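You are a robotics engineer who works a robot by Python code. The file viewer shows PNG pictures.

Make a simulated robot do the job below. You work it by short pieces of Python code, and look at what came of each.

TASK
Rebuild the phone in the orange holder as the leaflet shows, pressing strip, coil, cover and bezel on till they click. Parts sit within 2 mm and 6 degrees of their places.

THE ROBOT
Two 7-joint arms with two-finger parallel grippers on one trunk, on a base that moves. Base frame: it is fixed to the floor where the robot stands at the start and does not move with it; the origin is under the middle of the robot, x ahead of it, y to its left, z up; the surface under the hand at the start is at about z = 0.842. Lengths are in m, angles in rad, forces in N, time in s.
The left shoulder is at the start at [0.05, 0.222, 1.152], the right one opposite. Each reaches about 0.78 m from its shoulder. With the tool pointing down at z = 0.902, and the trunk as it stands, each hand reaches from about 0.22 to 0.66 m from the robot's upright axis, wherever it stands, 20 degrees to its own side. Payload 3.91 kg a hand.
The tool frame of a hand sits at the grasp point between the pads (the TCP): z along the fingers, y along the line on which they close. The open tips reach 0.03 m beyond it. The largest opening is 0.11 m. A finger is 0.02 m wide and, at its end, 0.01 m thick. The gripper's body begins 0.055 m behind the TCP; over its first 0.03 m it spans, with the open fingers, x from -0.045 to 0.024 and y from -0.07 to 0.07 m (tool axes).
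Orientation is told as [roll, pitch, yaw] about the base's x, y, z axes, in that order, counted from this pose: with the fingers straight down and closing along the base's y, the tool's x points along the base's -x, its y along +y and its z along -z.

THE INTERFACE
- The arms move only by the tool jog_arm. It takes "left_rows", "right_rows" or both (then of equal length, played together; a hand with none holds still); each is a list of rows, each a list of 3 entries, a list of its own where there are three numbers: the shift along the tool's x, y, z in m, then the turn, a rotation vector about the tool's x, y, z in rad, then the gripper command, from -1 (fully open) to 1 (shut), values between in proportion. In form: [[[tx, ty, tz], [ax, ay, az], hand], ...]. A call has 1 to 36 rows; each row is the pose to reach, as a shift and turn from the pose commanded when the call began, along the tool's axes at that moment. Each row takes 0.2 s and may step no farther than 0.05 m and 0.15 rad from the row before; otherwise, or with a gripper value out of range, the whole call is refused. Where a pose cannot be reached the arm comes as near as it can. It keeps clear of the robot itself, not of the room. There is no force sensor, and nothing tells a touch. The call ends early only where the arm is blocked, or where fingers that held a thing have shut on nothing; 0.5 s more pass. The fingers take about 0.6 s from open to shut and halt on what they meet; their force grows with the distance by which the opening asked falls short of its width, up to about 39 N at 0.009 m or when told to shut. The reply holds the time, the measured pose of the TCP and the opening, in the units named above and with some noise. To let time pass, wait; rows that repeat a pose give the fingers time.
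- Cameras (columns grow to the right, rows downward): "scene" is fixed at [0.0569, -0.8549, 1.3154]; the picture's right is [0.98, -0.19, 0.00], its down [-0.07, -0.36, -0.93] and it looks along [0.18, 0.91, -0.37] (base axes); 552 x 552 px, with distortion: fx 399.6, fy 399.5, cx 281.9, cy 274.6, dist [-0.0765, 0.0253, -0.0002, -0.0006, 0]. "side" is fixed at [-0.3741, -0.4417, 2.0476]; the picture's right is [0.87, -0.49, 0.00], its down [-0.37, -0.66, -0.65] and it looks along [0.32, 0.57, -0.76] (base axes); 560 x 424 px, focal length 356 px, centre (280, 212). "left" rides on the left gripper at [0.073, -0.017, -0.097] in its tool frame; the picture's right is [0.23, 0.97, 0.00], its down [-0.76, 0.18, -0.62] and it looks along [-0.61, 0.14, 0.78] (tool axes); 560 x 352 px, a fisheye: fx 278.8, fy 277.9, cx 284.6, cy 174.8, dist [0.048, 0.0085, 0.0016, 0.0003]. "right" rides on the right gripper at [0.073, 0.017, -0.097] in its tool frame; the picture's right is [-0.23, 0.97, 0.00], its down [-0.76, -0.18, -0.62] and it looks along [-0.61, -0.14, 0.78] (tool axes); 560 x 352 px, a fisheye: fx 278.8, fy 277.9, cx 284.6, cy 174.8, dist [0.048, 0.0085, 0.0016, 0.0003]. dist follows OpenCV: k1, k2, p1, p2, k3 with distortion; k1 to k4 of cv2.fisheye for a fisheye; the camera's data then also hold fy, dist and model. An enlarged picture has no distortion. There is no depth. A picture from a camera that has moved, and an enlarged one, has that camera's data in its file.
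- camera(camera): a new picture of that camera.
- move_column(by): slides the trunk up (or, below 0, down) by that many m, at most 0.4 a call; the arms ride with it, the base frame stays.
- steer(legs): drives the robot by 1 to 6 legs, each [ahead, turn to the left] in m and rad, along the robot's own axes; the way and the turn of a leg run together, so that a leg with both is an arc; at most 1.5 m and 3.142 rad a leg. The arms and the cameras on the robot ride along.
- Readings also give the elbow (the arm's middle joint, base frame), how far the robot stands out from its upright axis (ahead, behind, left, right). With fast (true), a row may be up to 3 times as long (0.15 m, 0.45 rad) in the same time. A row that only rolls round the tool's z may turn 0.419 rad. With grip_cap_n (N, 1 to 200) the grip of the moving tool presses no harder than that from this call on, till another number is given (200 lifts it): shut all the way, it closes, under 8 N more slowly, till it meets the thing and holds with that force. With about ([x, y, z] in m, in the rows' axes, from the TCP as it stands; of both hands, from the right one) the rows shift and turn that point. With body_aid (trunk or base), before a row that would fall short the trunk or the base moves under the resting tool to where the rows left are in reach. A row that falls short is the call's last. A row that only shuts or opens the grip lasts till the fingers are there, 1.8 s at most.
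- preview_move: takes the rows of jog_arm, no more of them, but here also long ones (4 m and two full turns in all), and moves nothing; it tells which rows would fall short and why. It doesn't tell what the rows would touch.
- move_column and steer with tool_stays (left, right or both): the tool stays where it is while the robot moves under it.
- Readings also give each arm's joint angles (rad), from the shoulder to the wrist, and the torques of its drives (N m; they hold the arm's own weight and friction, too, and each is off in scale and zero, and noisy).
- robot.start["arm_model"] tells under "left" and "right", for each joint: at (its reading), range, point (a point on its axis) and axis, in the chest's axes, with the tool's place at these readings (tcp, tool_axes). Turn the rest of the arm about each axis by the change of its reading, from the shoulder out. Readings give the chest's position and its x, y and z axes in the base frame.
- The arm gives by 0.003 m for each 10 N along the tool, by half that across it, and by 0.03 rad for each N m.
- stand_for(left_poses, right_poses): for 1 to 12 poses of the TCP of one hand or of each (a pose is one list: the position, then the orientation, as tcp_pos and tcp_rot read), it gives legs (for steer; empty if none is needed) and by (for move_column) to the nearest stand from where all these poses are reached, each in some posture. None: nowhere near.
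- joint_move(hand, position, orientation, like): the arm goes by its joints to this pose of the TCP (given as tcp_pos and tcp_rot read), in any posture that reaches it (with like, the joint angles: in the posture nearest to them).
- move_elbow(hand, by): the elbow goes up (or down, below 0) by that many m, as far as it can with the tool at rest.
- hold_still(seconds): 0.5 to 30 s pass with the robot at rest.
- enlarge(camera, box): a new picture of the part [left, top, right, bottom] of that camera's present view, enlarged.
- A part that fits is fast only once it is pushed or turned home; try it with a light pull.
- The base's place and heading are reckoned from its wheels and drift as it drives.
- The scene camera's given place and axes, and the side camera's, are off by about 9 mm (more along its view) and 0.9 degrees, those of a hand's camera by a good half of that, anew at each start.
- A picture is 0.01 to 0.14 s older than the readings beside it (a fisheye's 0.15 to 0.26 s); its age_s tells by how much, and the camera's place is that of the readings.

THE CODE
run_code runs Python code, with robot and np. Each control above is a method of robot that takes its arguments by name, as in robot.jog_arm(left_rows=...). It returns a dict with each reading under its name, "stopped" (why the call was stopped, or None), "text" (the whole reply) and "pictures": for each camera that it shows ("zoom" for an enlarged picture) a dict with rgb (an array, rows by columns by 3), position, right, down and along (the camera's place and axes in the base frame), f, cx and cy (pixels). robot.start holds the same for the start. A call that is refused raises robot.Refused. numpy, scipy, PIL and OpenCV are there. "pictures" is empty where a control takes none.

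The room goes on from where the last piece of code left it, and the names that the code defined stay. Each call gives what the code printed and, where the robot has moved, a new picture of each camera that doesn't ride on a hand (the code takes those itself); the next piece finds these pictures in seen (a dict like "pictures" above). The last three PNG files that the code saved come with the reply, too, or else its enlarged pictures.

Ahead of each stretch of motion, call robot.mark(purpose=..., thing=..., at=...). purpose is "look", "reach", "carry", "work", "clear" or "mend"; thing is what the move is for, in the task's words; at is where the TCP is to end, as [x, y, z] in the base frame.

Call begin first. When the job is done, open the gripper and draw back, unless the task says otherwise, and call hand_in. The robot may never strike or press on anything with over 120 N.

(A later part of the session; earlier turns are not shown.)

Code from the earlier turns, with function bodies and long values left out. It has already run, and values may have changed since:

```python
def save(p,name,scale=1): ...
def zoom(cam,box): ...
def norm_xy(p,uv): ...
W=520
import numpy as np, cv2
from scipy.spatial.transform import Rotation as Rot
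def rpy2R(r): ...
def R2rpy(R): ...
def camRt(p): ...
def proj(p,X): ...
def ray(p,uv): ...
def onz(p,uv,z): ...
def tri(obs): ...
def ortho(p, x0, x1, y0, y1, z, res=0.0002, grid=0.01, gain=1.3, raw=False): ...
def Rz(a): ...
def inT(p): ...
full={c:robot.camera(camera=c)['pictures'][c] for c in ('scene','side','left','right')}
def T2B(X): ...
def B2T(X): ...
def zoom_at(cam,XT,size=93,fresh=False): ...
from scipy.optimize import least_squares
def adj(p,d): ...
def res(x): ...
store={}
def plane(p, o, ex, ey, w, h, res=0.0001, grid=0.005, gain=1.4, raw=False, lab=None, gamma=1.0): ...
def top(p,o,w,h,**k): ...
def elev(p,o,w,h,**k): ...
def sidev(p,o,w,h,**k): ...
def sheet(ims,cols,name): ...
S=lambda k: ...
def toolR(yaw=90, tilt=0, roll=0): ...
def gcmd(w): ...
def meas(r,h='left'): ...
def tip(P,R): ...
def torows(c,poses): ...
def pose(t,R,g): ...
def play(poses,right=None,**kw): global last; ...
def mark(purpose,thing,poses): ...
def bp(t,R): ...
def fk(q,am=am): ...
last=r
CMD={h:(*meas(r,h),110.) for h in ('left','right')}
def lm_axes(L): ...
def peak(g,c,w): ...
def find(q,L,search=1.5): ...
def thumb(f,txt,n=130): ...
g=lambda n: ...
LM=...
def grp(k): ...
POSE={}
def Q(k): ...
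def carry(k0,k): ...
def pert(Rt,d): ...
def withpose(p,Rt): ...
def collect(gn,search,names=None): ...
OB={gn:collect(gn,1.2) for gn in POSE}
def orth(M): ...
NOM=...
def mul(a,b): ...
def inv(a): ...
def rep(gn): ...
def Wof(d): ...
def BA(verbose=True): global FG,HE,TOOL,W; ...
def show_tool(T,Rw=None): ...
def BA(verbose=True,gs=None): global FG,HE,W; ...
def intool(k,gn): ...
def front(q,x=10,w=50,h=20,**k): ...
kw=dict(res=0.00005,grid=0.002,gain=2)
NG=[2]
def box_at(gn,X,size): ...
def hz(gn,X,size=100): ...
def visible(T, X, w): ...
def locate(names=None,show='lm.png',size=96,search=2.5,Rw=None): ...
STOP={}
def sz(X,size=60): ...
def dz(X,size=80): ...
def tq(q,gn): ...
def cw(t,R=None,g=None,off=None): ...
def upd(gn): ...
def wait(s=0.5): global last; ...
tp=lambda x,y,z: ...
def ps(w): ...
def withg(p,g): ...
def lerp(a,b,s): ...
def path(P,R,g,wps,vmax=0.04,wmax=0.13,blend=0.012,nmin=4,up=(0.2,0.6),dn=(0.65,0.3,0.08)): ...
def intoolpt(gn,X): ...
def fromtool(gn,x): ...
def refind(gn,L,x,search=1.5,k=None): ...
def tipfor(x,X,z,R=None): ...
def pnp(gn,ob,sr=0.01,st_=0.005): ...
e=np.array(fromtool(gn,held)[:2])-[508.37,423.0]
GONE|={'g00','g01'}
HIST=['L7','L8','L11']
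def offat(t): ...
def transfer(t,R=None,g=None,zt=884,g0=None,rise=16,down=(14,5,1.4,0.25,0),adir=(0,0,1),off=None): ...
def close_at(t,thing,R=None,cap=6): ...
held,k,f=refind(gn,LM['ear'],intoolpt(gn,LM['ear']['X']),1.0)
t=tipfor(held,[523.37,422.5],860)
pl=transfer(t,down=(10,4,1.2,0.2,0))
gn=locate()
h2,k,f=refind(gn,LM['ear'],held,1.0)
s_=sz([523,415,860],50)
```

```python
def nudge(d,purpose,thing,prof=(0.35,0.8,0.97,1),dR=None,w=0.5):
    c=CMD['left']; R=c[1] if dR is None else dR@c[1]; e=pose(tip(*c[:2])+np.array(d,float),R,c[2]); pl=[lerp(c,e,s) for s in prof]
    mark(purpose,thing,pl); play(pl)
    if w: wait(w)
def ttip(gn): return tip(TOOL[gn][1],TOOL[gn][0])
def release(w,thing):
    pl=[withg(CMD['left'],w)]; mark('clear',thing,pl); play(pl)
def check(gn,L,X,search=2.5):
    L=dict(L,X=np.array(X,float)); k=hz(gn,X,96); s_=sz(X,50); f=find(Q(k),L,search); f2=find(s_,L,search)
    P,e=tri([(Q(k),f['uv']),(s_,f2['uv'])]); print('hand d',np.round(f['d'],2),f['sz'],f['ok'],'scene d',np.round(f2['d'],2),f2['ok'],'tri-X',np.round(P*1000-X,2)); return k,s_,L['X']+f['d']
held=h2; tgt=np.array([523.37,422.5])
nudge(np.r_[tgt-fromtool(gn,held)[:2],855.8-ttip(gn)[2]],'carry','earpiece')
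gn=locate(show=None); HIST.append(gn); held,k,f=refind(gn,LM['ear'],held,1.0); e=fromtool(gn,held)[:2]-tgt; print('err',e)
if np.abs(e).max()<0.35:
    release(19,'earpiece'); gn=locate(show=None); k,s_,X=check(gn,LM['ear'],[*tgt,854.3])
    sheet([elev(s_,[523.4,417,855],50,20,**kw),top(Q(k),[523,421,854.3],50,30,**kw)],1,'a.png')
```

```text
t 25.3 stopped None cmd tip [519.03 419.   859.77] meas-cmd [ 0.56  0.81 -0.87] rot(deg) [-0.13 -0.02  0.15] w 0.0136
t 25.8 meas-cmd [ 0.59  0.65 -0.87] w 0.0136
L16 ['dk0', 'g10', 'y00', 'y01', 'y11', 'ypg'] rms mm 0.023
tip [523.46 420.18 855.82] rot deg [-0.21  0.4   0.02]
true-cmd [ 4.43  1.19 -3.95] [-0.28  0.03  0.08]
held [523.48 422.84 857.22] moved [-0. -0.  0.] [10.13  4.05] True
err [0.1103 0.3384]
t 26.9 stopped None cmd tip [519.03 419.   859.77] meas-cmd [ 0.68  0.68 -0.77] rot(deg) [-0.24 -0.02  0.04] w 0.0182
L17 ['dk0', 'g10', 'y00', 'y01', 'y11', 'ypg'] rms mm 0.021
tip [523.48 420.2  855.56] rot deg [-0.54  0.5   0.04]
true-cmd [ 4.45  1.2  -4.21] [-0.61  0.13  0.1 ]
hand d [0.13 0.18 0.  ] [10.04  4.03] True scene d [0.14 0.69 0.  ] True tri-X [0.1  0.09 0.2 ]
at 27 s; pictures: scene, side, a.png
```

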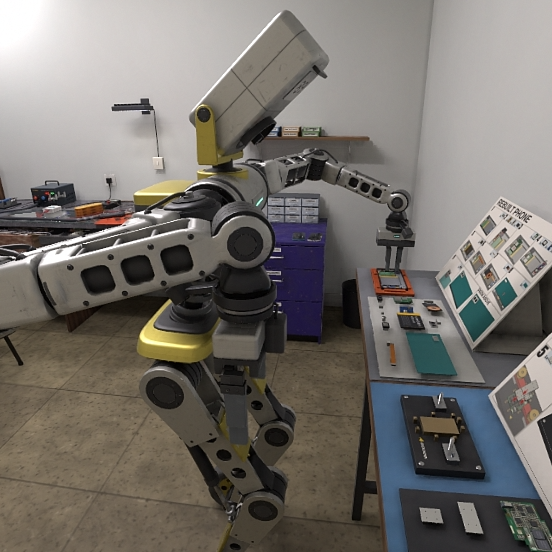

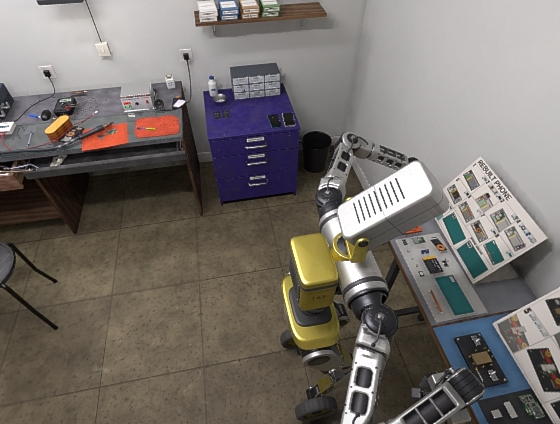

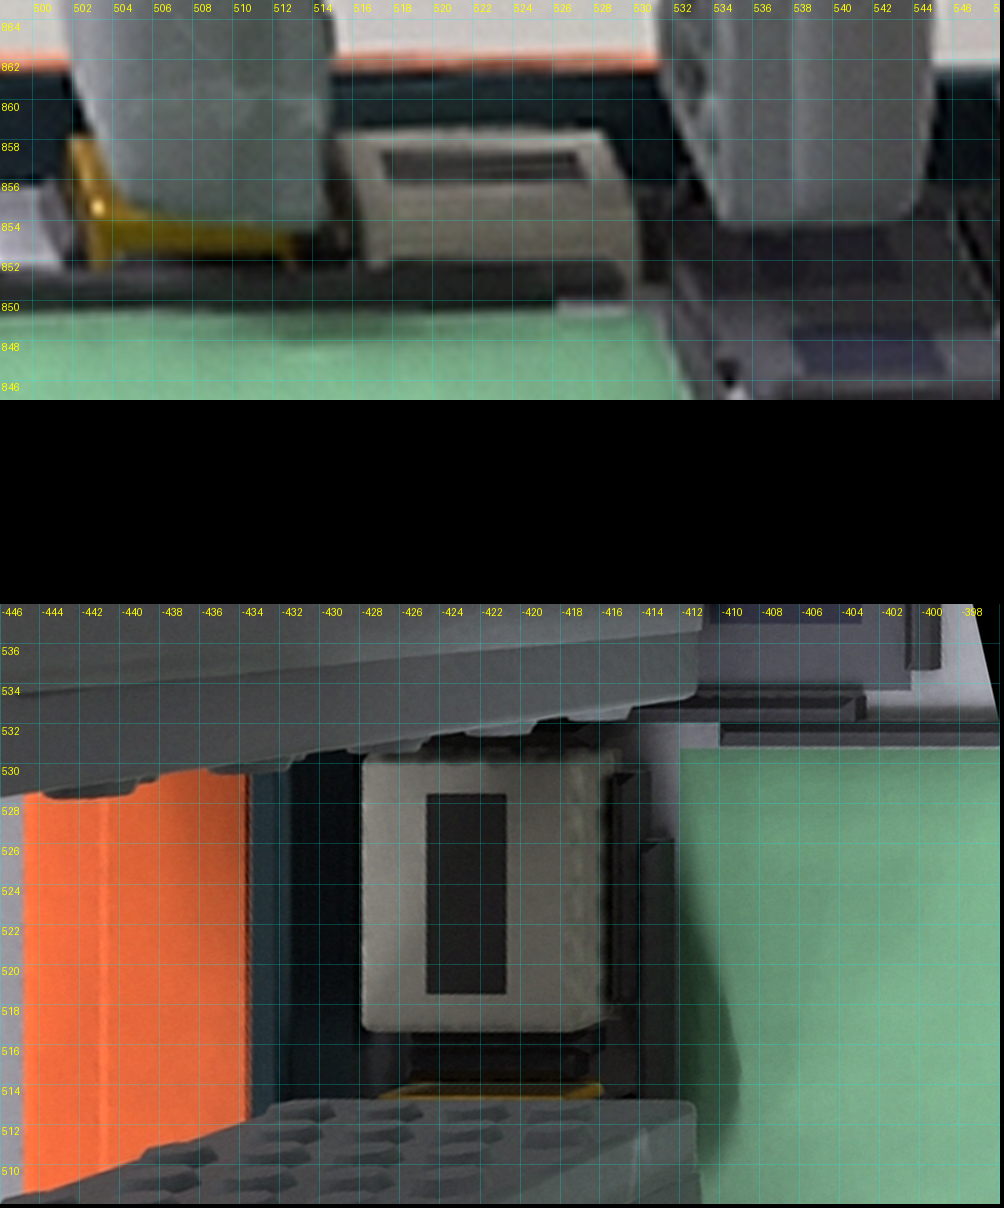

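```python
LM['earP']=dict(LM['ear'],X=np.array([523.5,422.68,854.3]))
for g_ in ['L7','L8','L9','L11','L13','L14','L15','L16','L17']:
    T=mul(W,mul(rep(g_),inv(NOM['L']))); print(g_,np.round(ttip(g_)-tip(T[1],T[0]),2),np.round(np.degrees(Rot.from_matrix(TOOL[g_][0]@T[0].T).as_rotvec()),2))
pl=transfer([466.48,214.75,851.8],g=22); mark('reach','rear camera',pl); play(pl); wait(0.5)
gn=locate(); HIST.append(gn); upd(gn); k=hz(gn,[466.5,214,852],110); s_=sz([466.6,214,852],50)
sheet([front(tq(s_,gn),**kw),top(Q(k),[466.5,214.7,853.6],50,24,**kw)],1,'a.png')
s_=sz([515,420,855],40); elev(s_,[520,417.5,855],50,20,**kw).save('b.png')
```

```text
L7 [ 0.4  -1.63 -0.16] [0.02 0.   0.11]
L8 [ 0.79 -2.33  0.4 ] [-0.05 -0.11  0.16]
L9 [ 0.06 -0.76  0.58] [-0.   -0.03  0.13]
L11 [-1.13  1.37 -0.61] [ 0.04 -0.18  0.03]
L13 [ 0.66 -0.34 -0.46] [-0.05  0.    0.07]
L14 [ 1.34  0.2  -0.86] [-0.09 -0.14  0.13]
L15 [ 0.43  1.14 -0.52] [ 0.02 -0.11  0.09]
L16 [-0.59  0.44 -1.44] [-0.07  0.07  0.03]
L17 [-0.63  0.55 -1.79] [-0.39  0.19  0.05]
t 29.9 stopped None cmd tip [461.93 214.25 855.54] meas-cmd [1.04 0.86 0.16] rot(deg) [-0.21  0.25 -0.02] w 0.0221
t 30.4 meas-cmd [0.98 1.05 0.16] w 0.0221
L18 ['c11', 'm11', 'matFR', 'mc', 'rl0', 'rl1'] rms mm 0.017
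tip [466.2  215.01 852.33] rot deg [0.1  0.32 0.11]
true-cmd [ 4.28  0.76 -3.21] [-0.16  0.34  0.17]
at 30 s; pictures: scene, side, lm.png, a.png, b.png
```

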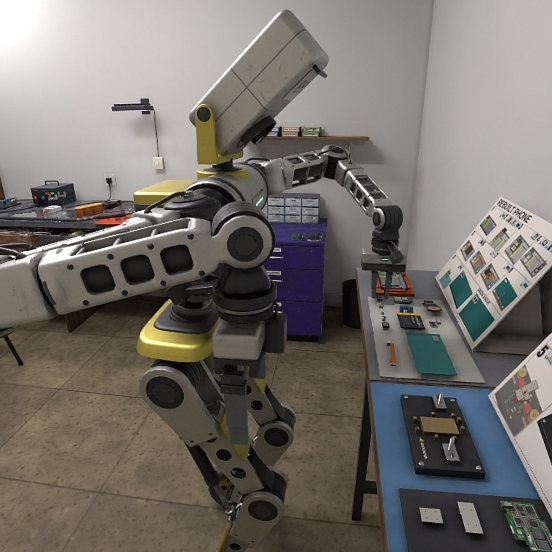

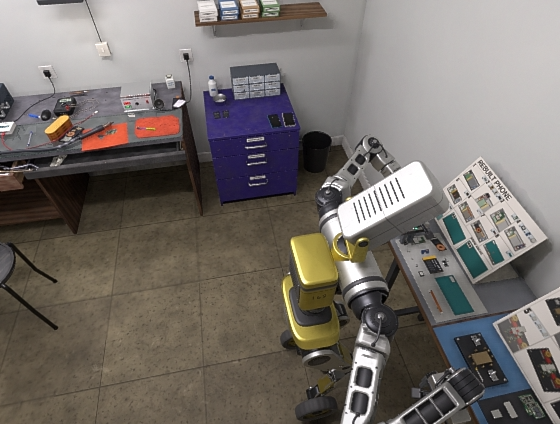

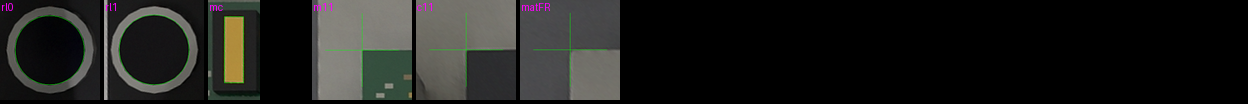

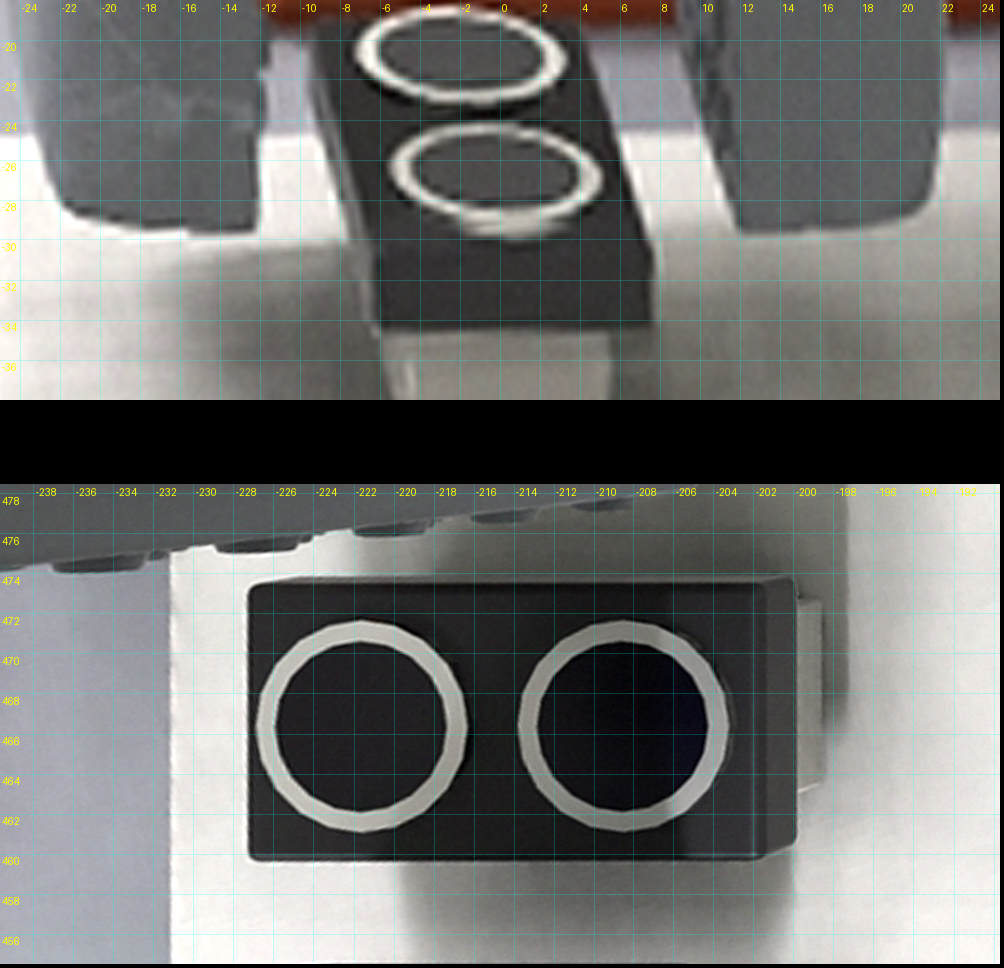

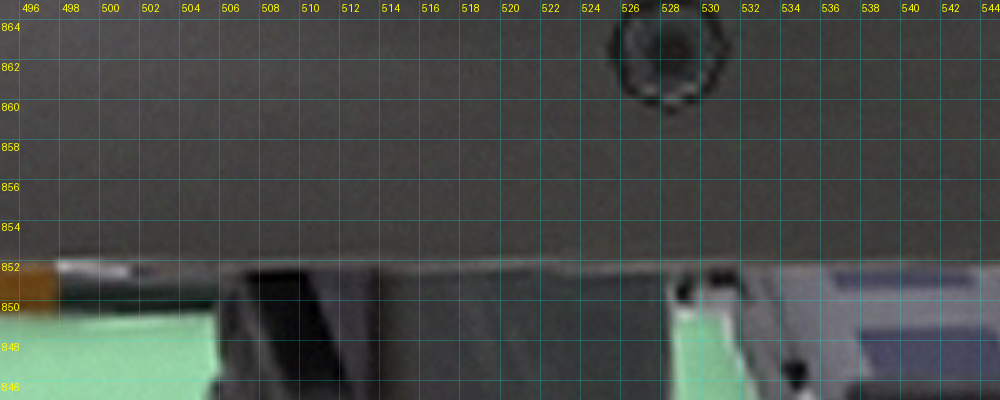

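```python
DEV=(Rot.from_rotvec(np.radians([-0.03,-0.07,0.09])).as_matrix(),np.array([0.2,0,-0.3])/1000)
ROFF=Rot.from_rotvec(np.radians([-0.2,-0.05,0.07])).as_matrix()
_offat=offat
def offat(t): return [_offat(t)[0],ROFF]
def locate(names=None,show='lm.png',size=96,search=2.5,Rw=None):
    NG[0]+=1; gn='L%d'%NG[0]; full['left']=robot.camera(camera='left')['pictures']['left']; q=inT(full['left'])
    T=mul(W,mul((q['R'],q['t']),inv(NOM['L']))); T=(DEV[0]@T[0],T[1]+DEV[1]); POSE[gn]=P00=mul(T,HE['L']); w=last['left_grip_width']*1000
    use=[]
    for n in (names or LM):
        uv,_=box_at(gn,LM[n]['X'],size)
        if n in GONE or not(12<uv[0]<548 and 10<uv[1]<340) or not visible(T,LM[n]['X'],w): continue
        use.append(n)
        if not any(find(Q(k),LM[n],search) for k in store if grp(k)==gn): hz(gn,LM[n]['X'],size)
    x=np.zeros(6)
    for it,sr in enumerate((search,0.7,0.5)):
        nm=[n for n in use if it>0 or LM[n].get('len',5)>2.5]
        ob=collect(gn,sr,nm)
        def r_(d):
            Rt=mul(pert(T,d),HE['L'])
            return np.r_[np.concatenate([(proj(withpose(store[k],Rt),LM[n]['X']/1000)-f['uv'])/store[k]['f']*np.linalg.norm(LM[n]['X']/1000-Rt[1])/0.00005/LM[n].get('w',1) for k,n,f in ob]),d[:3]/0.0015,d[3:]/0.0012]
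        x=least_squares(r_,x,loss='soft_l1',x_scale=0.001).x
        s=least_squares(r_,x,loss='cauchy',f_scale=2,x_scale=0.001); x=s.x; TOOL[gn]=pert(T,x); POSE[gn]=mul(TOOL[gn],HE['L'])
    OB[gn]=ob; cov=np.sqrt(np.diag(np.linalg.inv(s.jac.T@s.jac)))[:3]*1000
    print(gn,sorted({o[1] for o in ob}),'rms mm',round(float(np.sqrt(np.mean(s.fun[:-6]**2))*.05),3),'sd',np.round(cov,2)); show_tool(TOOL[gn],Rw)
    c=CMD['left']; print('true-cmd',np.round(tip(TOOL[gn][1],TOOL[gn][0])-tip(*c[:2]),2),np.round(np.degrees(Rot.from_matrix(TOOL[gn][0]@c[1].T).as_rotvec()),2))
    STOP[gn]=(c,last)
    if show: sheet([thumb(f,n,100) for k,n,f in ob],12,show)
    return gn
def close_by(d,thing,cap=6):
    c=CMD['left']; e=pose(tip(*c[:2])+np.array(d,float),c[1],c[2]); pl=([e] if np.any(d) else [])+[withg(e,0)]
    mark('reach',thing,pl); play(pl,grip_cap_n=cap)
close_by([0.1,0,-0.4],'rear camera')
GONE|={'rl0','rl1'}
gn=locate(show=None); HIST.append(gn)
held,k,f=refind(gn,LM['rl0'],intoolpt(gn,LM['rl0']['X']),1.0); print(held)
assert 0.011<last['left_grip_width']<0.0145
tgt=np.array([540.35,408.5])
t=tipfor(held,tgt,860.5)
pl=transfer(t,down=(10,4,1.2,0.2,0)); mark('carry','rear camera',pl); play(pl); wait(0.5)
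gn=locate(); HIST.append(gn); upd(gn); held,k,f=refind(gn,LM['rl0'],held,1.0); s_=sz([533,415,860],50)
sheet([front(tq(s_,gn),**kw),top(Q(k),fromtool(gn,held),50,24,**kw),elev(s_,[525,417.5,855],50,20,**kw)],1,'a.png')
```

```text
t 32.1 stopped None cmd tip [462.03 214.25 855.14] meas-cmd [-0.12  0.99  0.76] rot(deg) [-0.15 -0.21  0.04] w 0.0133
L19 ['c11', 'm11', 'matFR', 'mc'] rms mm 0.022 sd [0.07 0.12 0.2 ]
tip [465.86 214.88 852.28] rot deg [ 0.07 -0.18  0.08]
true-cmd [ 3.83  0.62 -2.86] [-0.2  -0.16  0.14]
held [465.87 208.24 854.22] moved [-0.62  0.01  0.  ] [4.22] True
[ 6.6359 -0.0139 28.0545]
t 35.2 stopped None cmd tip [535.98 414.19 864.52] meas-cmd [-0.74  0.35  0.88] rot(deg) [-0.09 -0.28  0.05] w 0.0134
t 35.7 meas-cmd [-0.87  0.42  0.88] w 0.0134
L20 ['g10', 'y00', 'y01', 'y11', 'ypg'] rms mm 0.014 sd [0.06 0.07 0.15]
tip [539.76 415.16 860.77] rot deg [ 0.05 -0.23 -0.01]
true-cmd [ 3.78  0.97 -3.75] [-0.15 -0.28  0.06]
held [539.77 408.52 862.71] moved [ 0.01 -0.    0.  ] [4.22] True
at 36 s; pictures: scene, side, lm.png, a.png
```

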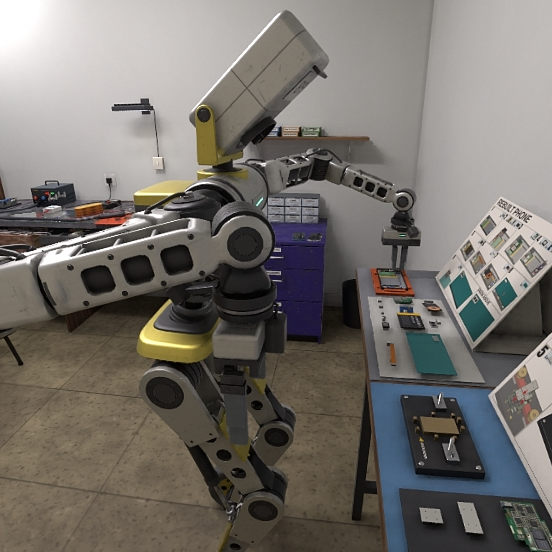

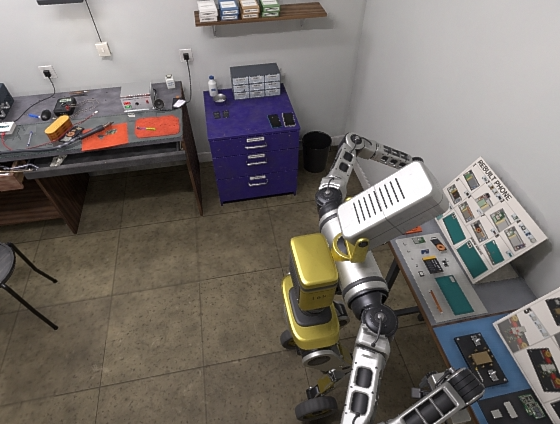

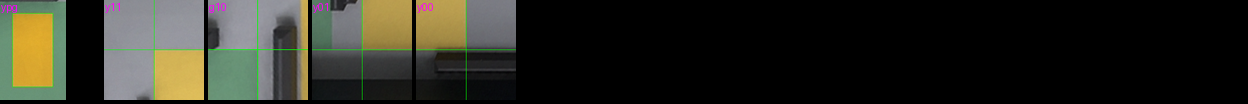

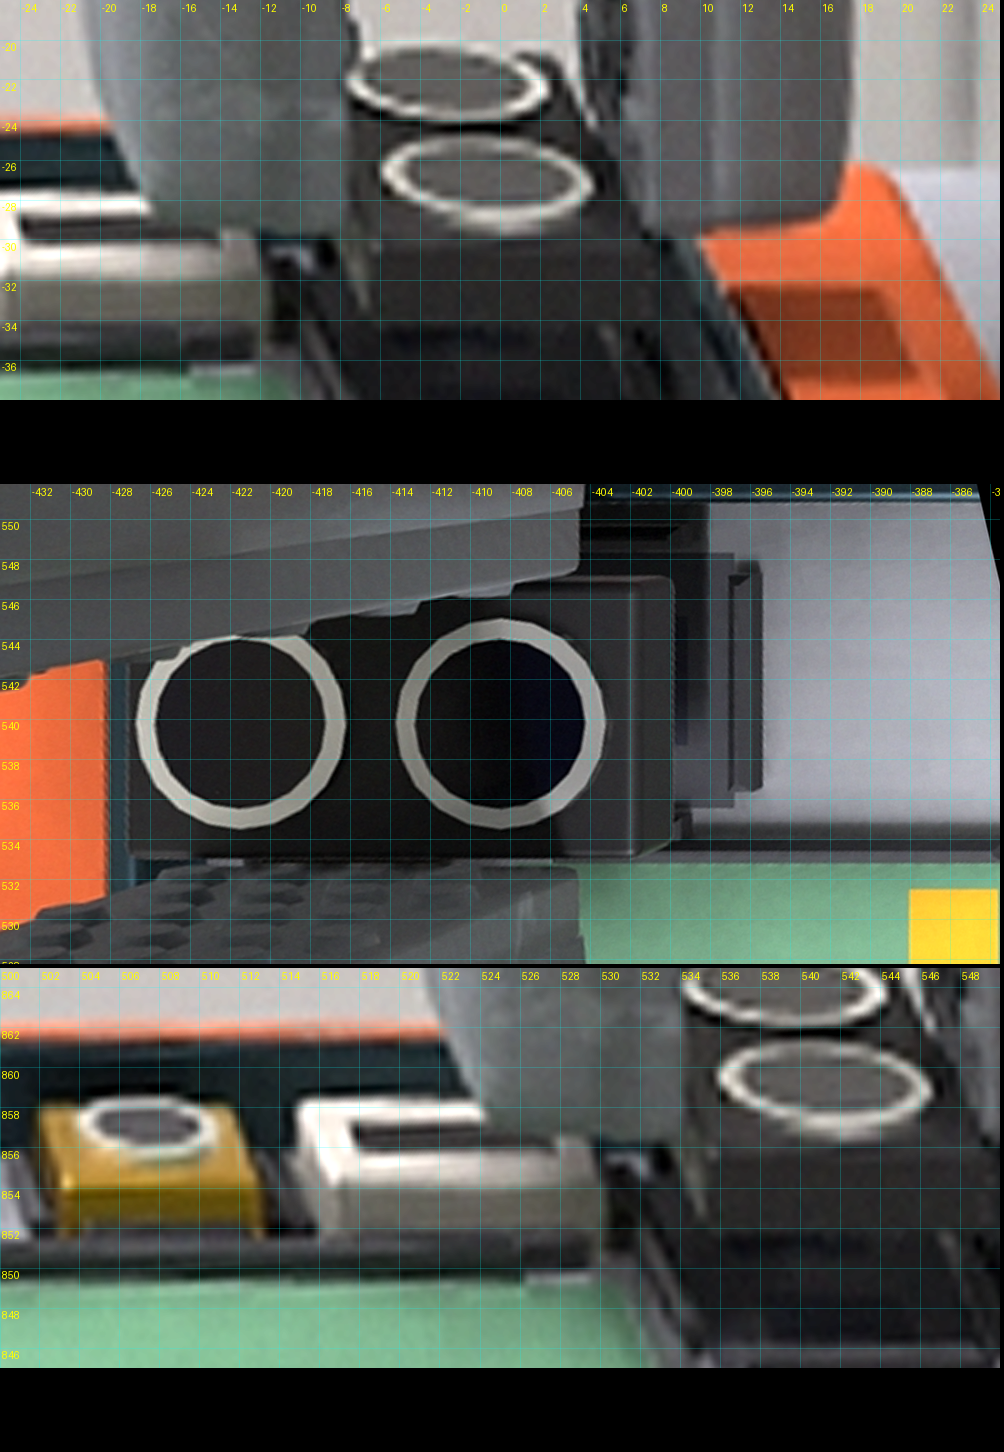

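```python
nudge(np.r_[tgt-fromtool(gn,held)[:2],856.4-ttip(gn)[2]],'carry','rear camera')
gn=locate(show=None); HIST.append(gn); held,k,f=refind(gn,LM['rl0'],held,1.0); e=fromtool(gn,held)[:2]-tgt; print('err',e)
if np.abs(e).max()<0.33:
    release(19,'rear camera'); gn=locate(show=None); k,s_,X0_=check(gn,LM['rl0'],[*tgt,855.4]); k,s_,X1_=check(gn,LM['rl0'],[tgt[0],tgt[1]+13,855.4])
    sheet([elev(s_,[533.4,402,855],50,20,**kw),top(Q(k),[538,415,854.8],50,30,**kw)],1,'a.png')
```

```text
t 36.6 stopped None cmd tip [536.56 414.17 860.15] meas-cmd [ 0.58  0.37 -0.05] rot(deg) [-0.09 -0.28  0.05] w 0.0134
t 37.1 meas-cmd [ 0.45  0.44 -0.05] w 0.0134
L21 ['g10', 'y00', 'y01', 'y11', 'ypg'] rms mm 0.015 sd [0.06 0.07 0.15]
tip [540.71 415.21 856.94] rot deg [ 0.1  -0.27 -0.05]
true-cmd [ 4.15  1.05 -3.2 ] [-0.1  -0.32  0.02]
held [540.72 408.57 858.88] moved [-0.  0.  0.] [4.22] True
err [0.366  0.0718]
at 37 s; pictures: scene, side, 301_zoom.png, 302_zoom.png, 303_zoom.png
```

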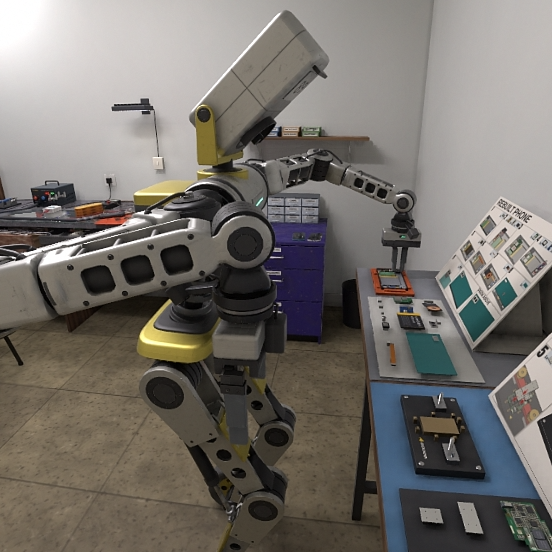

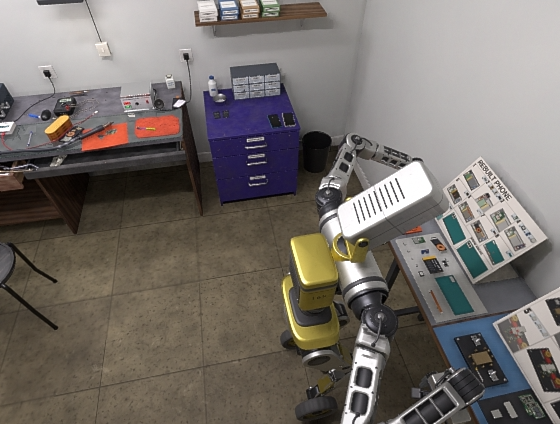

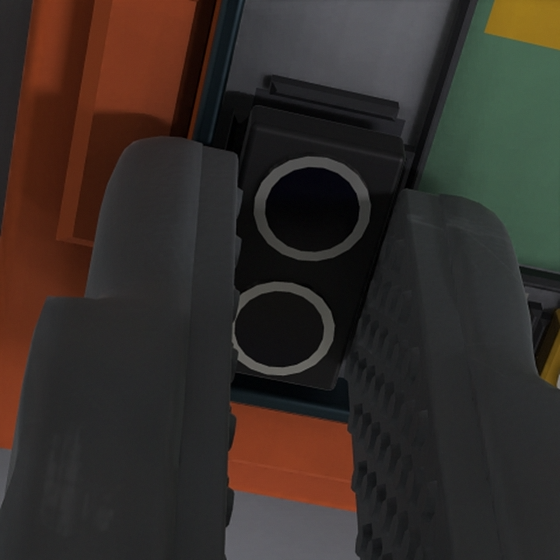

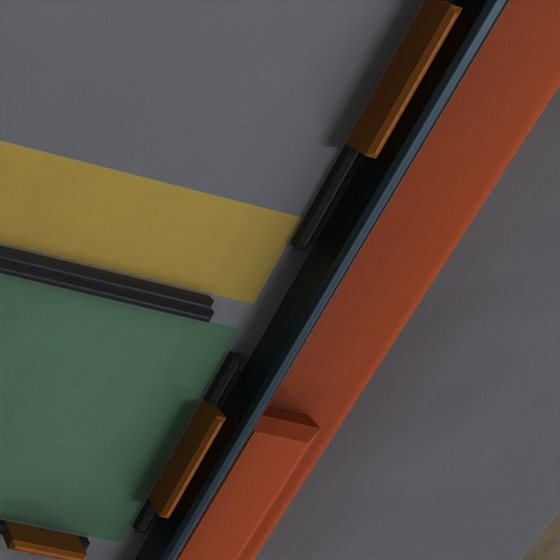

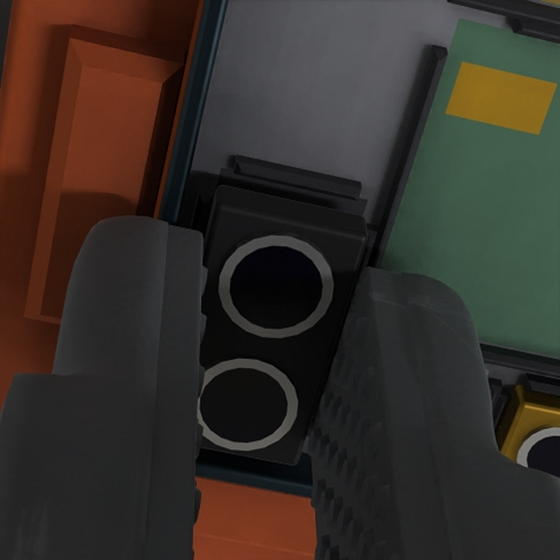

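```python
release(19,'rear camera'); gn=locate(show=None); k,s_,X0_=check(gn,LM['rl0'],[*tgt,855.4]); k,s_,X1_=check(gn,LM['rl0'],[tgt[0],tgt[1]+13,855.4])
sheet([elev(s_,[533.4,402,855],50,20,**kw),top(Q(k),[538,415,854.8],50,30,**kw)],1,'a.png')
sheet([top(Q('L_mb'),[528,213,850.0],44,60,res=0.00008,grid=0.002),top(Q('L2_f'),[528,213,850.0],44,60,res=0.00008,grid=0.002)],2,'b.png')
sheet([elev(Q('S_a'),[528,197.9,850],60,14,res=0.00005,grid=0.001)],1,'c.png')
```

```text
t 37.7 stopped None cmd tip [536.56 414.17 860.15] meas-cmd [0.53 0.78 0.05] rot(deg) [-0.03  0.18  0.05] w 0.0192
L22 ['g10', 'y00', 'y01', 'y11', 'ypg'] rms mm 0.011 sd [0.06 0.07 0.15]
tip [540.6  415.61 856.73] rot deg [-0.04  0.24  0.05]
true-cmd [ 4.04  1.44 -3.41] [-0.24  0.19  0.12]
hand d [-0.33  0.22  0.  ] [4.22] True scene d [-0.13  0.49  0.  ] True tri-X [-0.25  0.11  0.17]
hand d [-0.34  0.22  0.  ] [4.23] True scene d [-0.1   0.56  0.  ] False tri-X [-0.25  0.06  0.22]
at 38 s; pictures: scene, side, a.png, b.png, c.png
```

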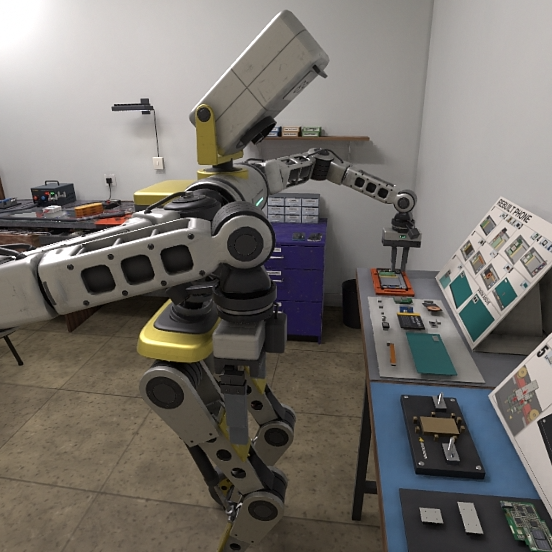

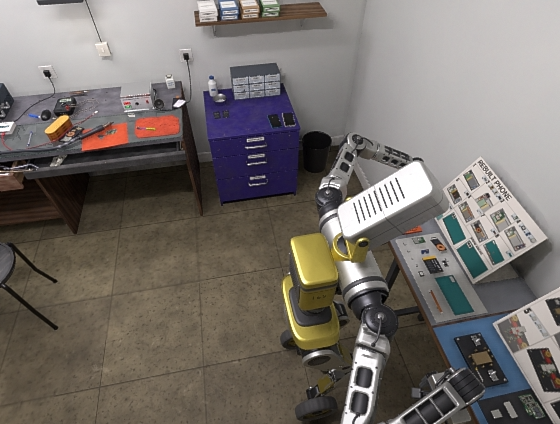

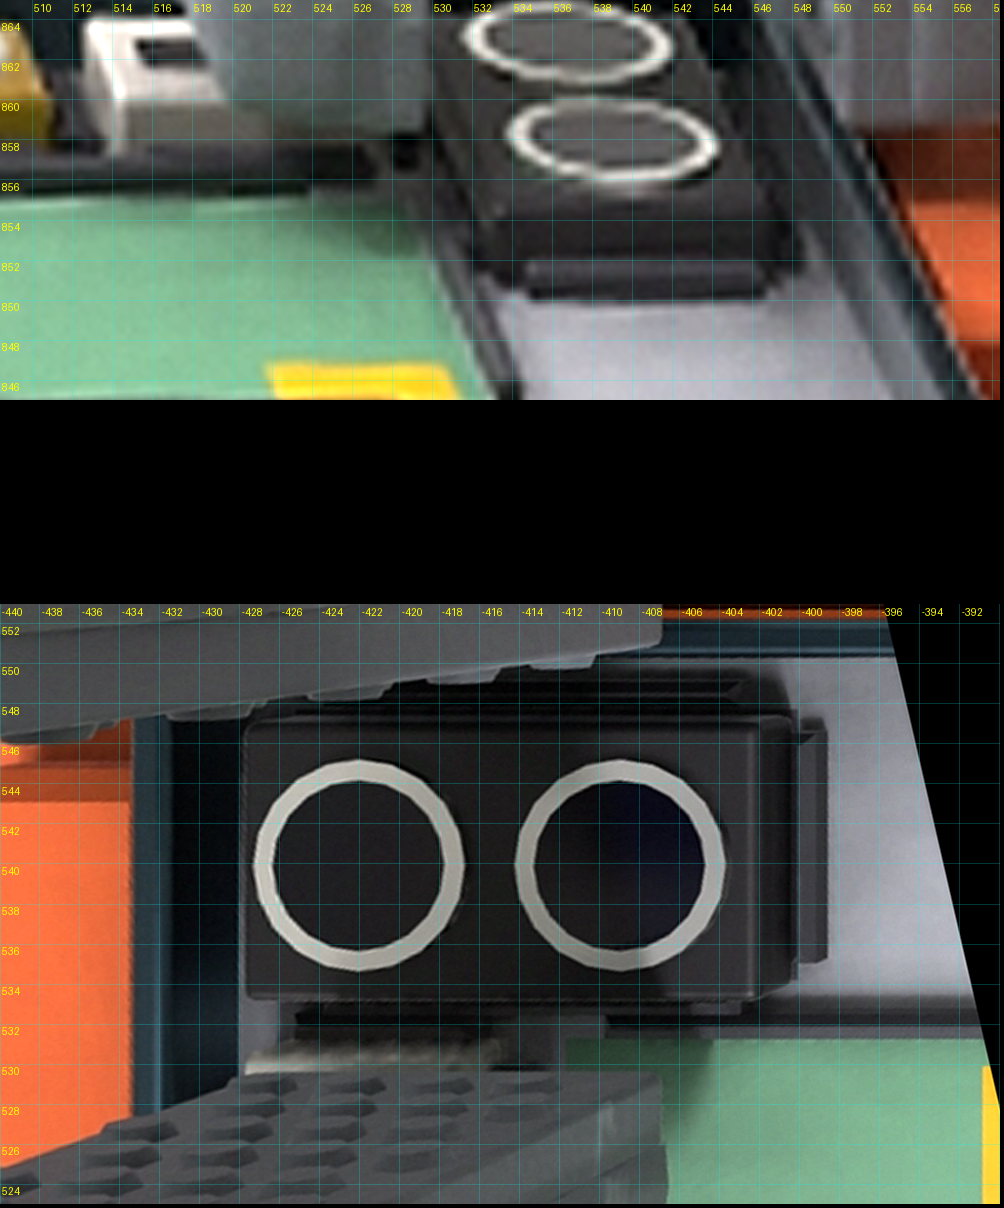

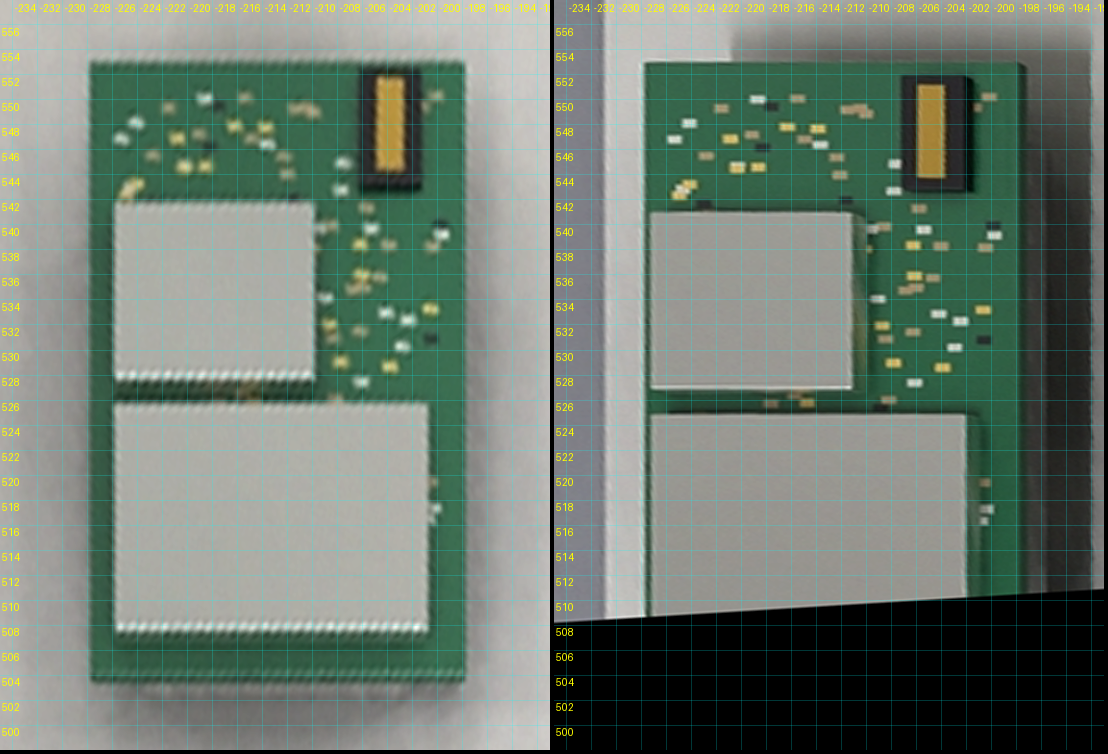

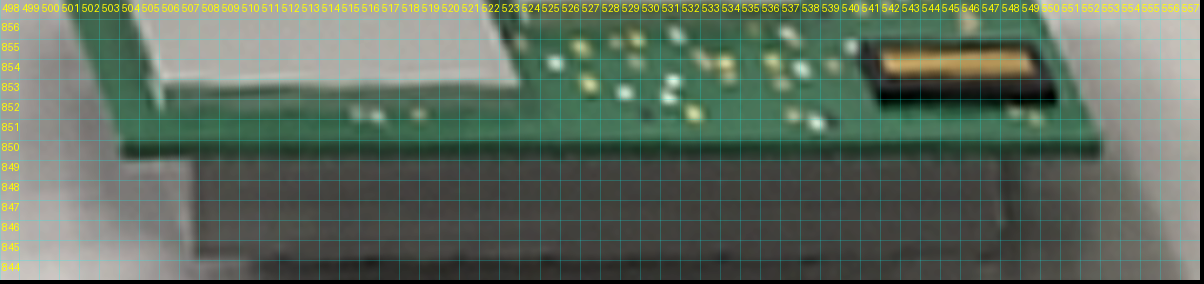

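```python
LM['rl0P']=dict(LM['rl0'],X=np.array([540.05,408.62,855.57])); LM['rl1P']=dict(LM['rl0'],X=np.array([540.04,421.6,855.57])); GONE|={'dk0','dk1'}
LM['m01']=dict(k='cor',s=(1,-1),X=np.array([504.0,227.86,849.9]),len=2)
pl=transfer([528.55,212.85,848.5],g=58,g0=30); mark('reach','main board',pl); play(pl); wait(0.5)
GONE.add('m01')
gn=locate(); HIST.append(gn); upd(gn); k=hz(gn,[528.5,212,850],170); s_=sz([528.5,212,850],60)
sheet([front(tq(s_,gn),w=80,**dict(kw,res=0.00007)),top(Q(k),[528.5,212.85,849.95],50,70,**dict(kw,res=0.0001))],1,'a.png')
```

```text
t 40.6 stopped None cmd tip [524.3  212.24 851.86] meas-cmd [ 0.45  0.67 -0.26] rot(deg) [-0.09  0.06  0.05] w 0.0584
t 41.1 meas-cmd [ 0.32  0.42 -0.26] w 0.0584
L23 ['bc', 'c11', 'cc', 'm11', 'matFR', 'mc', 'u11'] rms mm 0.056 sd [0.04 0.04 0.08]
tip [528.94 212.69 847.93] rot deg [0.13 0.08 0.08]
true-cmd [ 4.64  0.45 -3.94] [-0.07  0.03  0.15]
at 41 s; pictures: scene, side, lm.png, a.png
```

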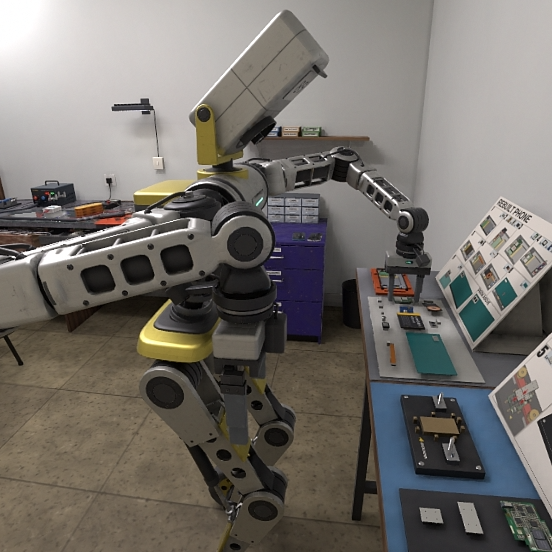

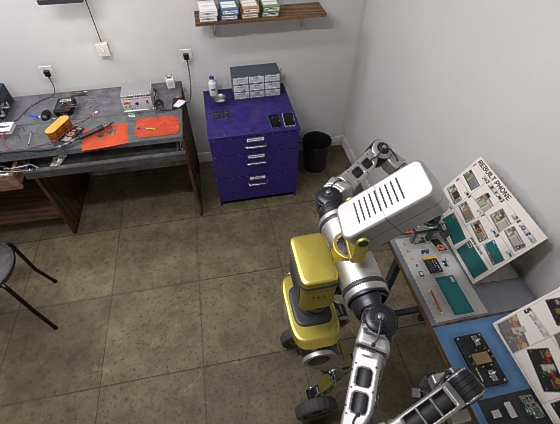

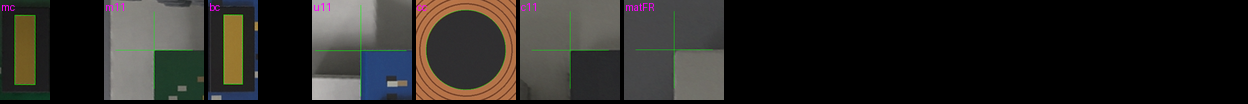

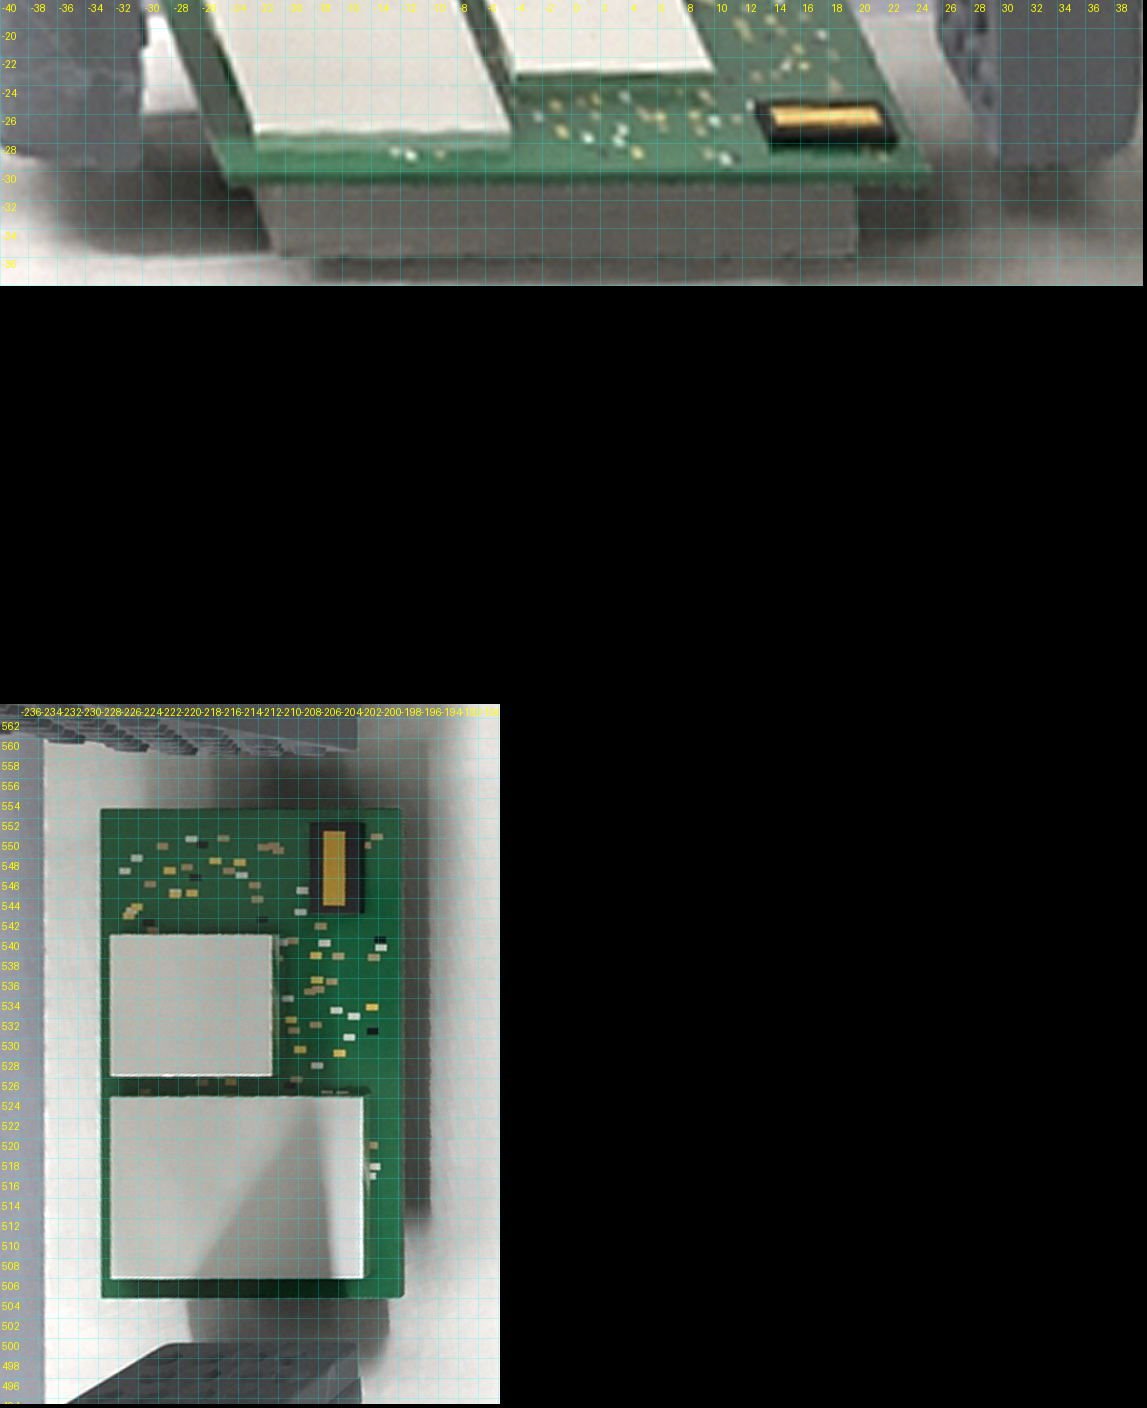

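```python
close_by([0,0,0.3],'main board')
GONE|={'mc','m11'}
gn=locate(show=None); HIST.append(gn)
H={n:refind(gn,LM[n],intoolpt(gn,LM[n]['X']),1.0)[0] for n in ('mc','m11','m01')}; print(H)
assert 0.046<last['left_grip_width']<0.0495
def centre(): return (H['m11']+H['m01'])/2+[15,0,0]
tgt=np.array([505.85,399.0])
t=tipfor(centre(),tgt,860.5)
pl=transfer(t,down=(10,4,1.2,0.2,0)); mark('carry','main board',pl); play(pl); wait(0.5)
gn=locate(); HIST.append(gn); upd(gn); H={n:refind(gn,LM[n],H[n],0.6)[0] for n in H}; s_=sz([506,399,860],60); k=hz(gn,[506,399,860],170)
print(fromtool(gn,centre()))
sheet([front(tq(s_,gn),w=80,**dict(kw,res=0.00007)),top(Q(k),fromtool(gn,centre()),80,60,**dict(kw,res=0.0001))],1,'a.png')
```

```text
t 42.2 stopped None cmd tip [524.3  212.24 852.16] meas-cmd [ 0.32  0.42 -0.46] rot(deg) [-0.09  0.06  0.05] w 0.0484
L24 ['bc', 'c11', 'cc', 'matFR', 'u11'] rms mm 0.063 sd [0.05 0.04 0.12]
tip [528.92 212.55 848.04] rot deg [0.13 0.08 0.07]
true-cmd [ 4.62  0.31 -4.12] [-0.07  0.03  0.14]
held [547.49 203.79 851.17] moved [ 0.42 -0.01  0.  ] [7.35 2.13] True
held [553.44 227.86 849.89] moved [0.34 0.   0.  ] [] True
held [504.46 227.76 849.9 ] moved [ 0.46 -0.1   0.  ] [] True
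{'mc': array([  8.7731, -18.5595,  26.8319]), 'm11': array([-15.2877, -24.5362,  28.1541]), 'm01': array([-15.2456,  24.4391,  28.2114])}
t 44.9 stopped None cmd tip [501.57 397.93 864.56] meas-cmd [0.08 0.41 0.24] rot(deg) [-0.09  0.06  0.05] w 0.0486
t 45.4 meas-cmd [0.02 0.6  0.24] w 0.0486
L25 ['earP', 'fcP', 'g10', 'y00', 'y01', 'y11'] rms mm 0.047 sd [0.06 0.07 0.12]
tip [506.09 398.83 861.06] rot deg [ 0.03  0.03 -0.05]
true-cmd [ 4.52  0.9  -3.49] [-0.17 -0.02  0.02]
held [524.59 390.07 864.22] moved [-0.06  0.03  0.  ] [7.36 2.13] True
held [530.55 414.08 862.91] moved [-0.09 -0.02  0.  ] [] True
held [481.52 414.17 862.87] moved [-0.15  0.08  0.  ] [] True
[506.0252 399.1257 862.8812]
at 45 s; pictures: scene, side, lm.png, a.png
```

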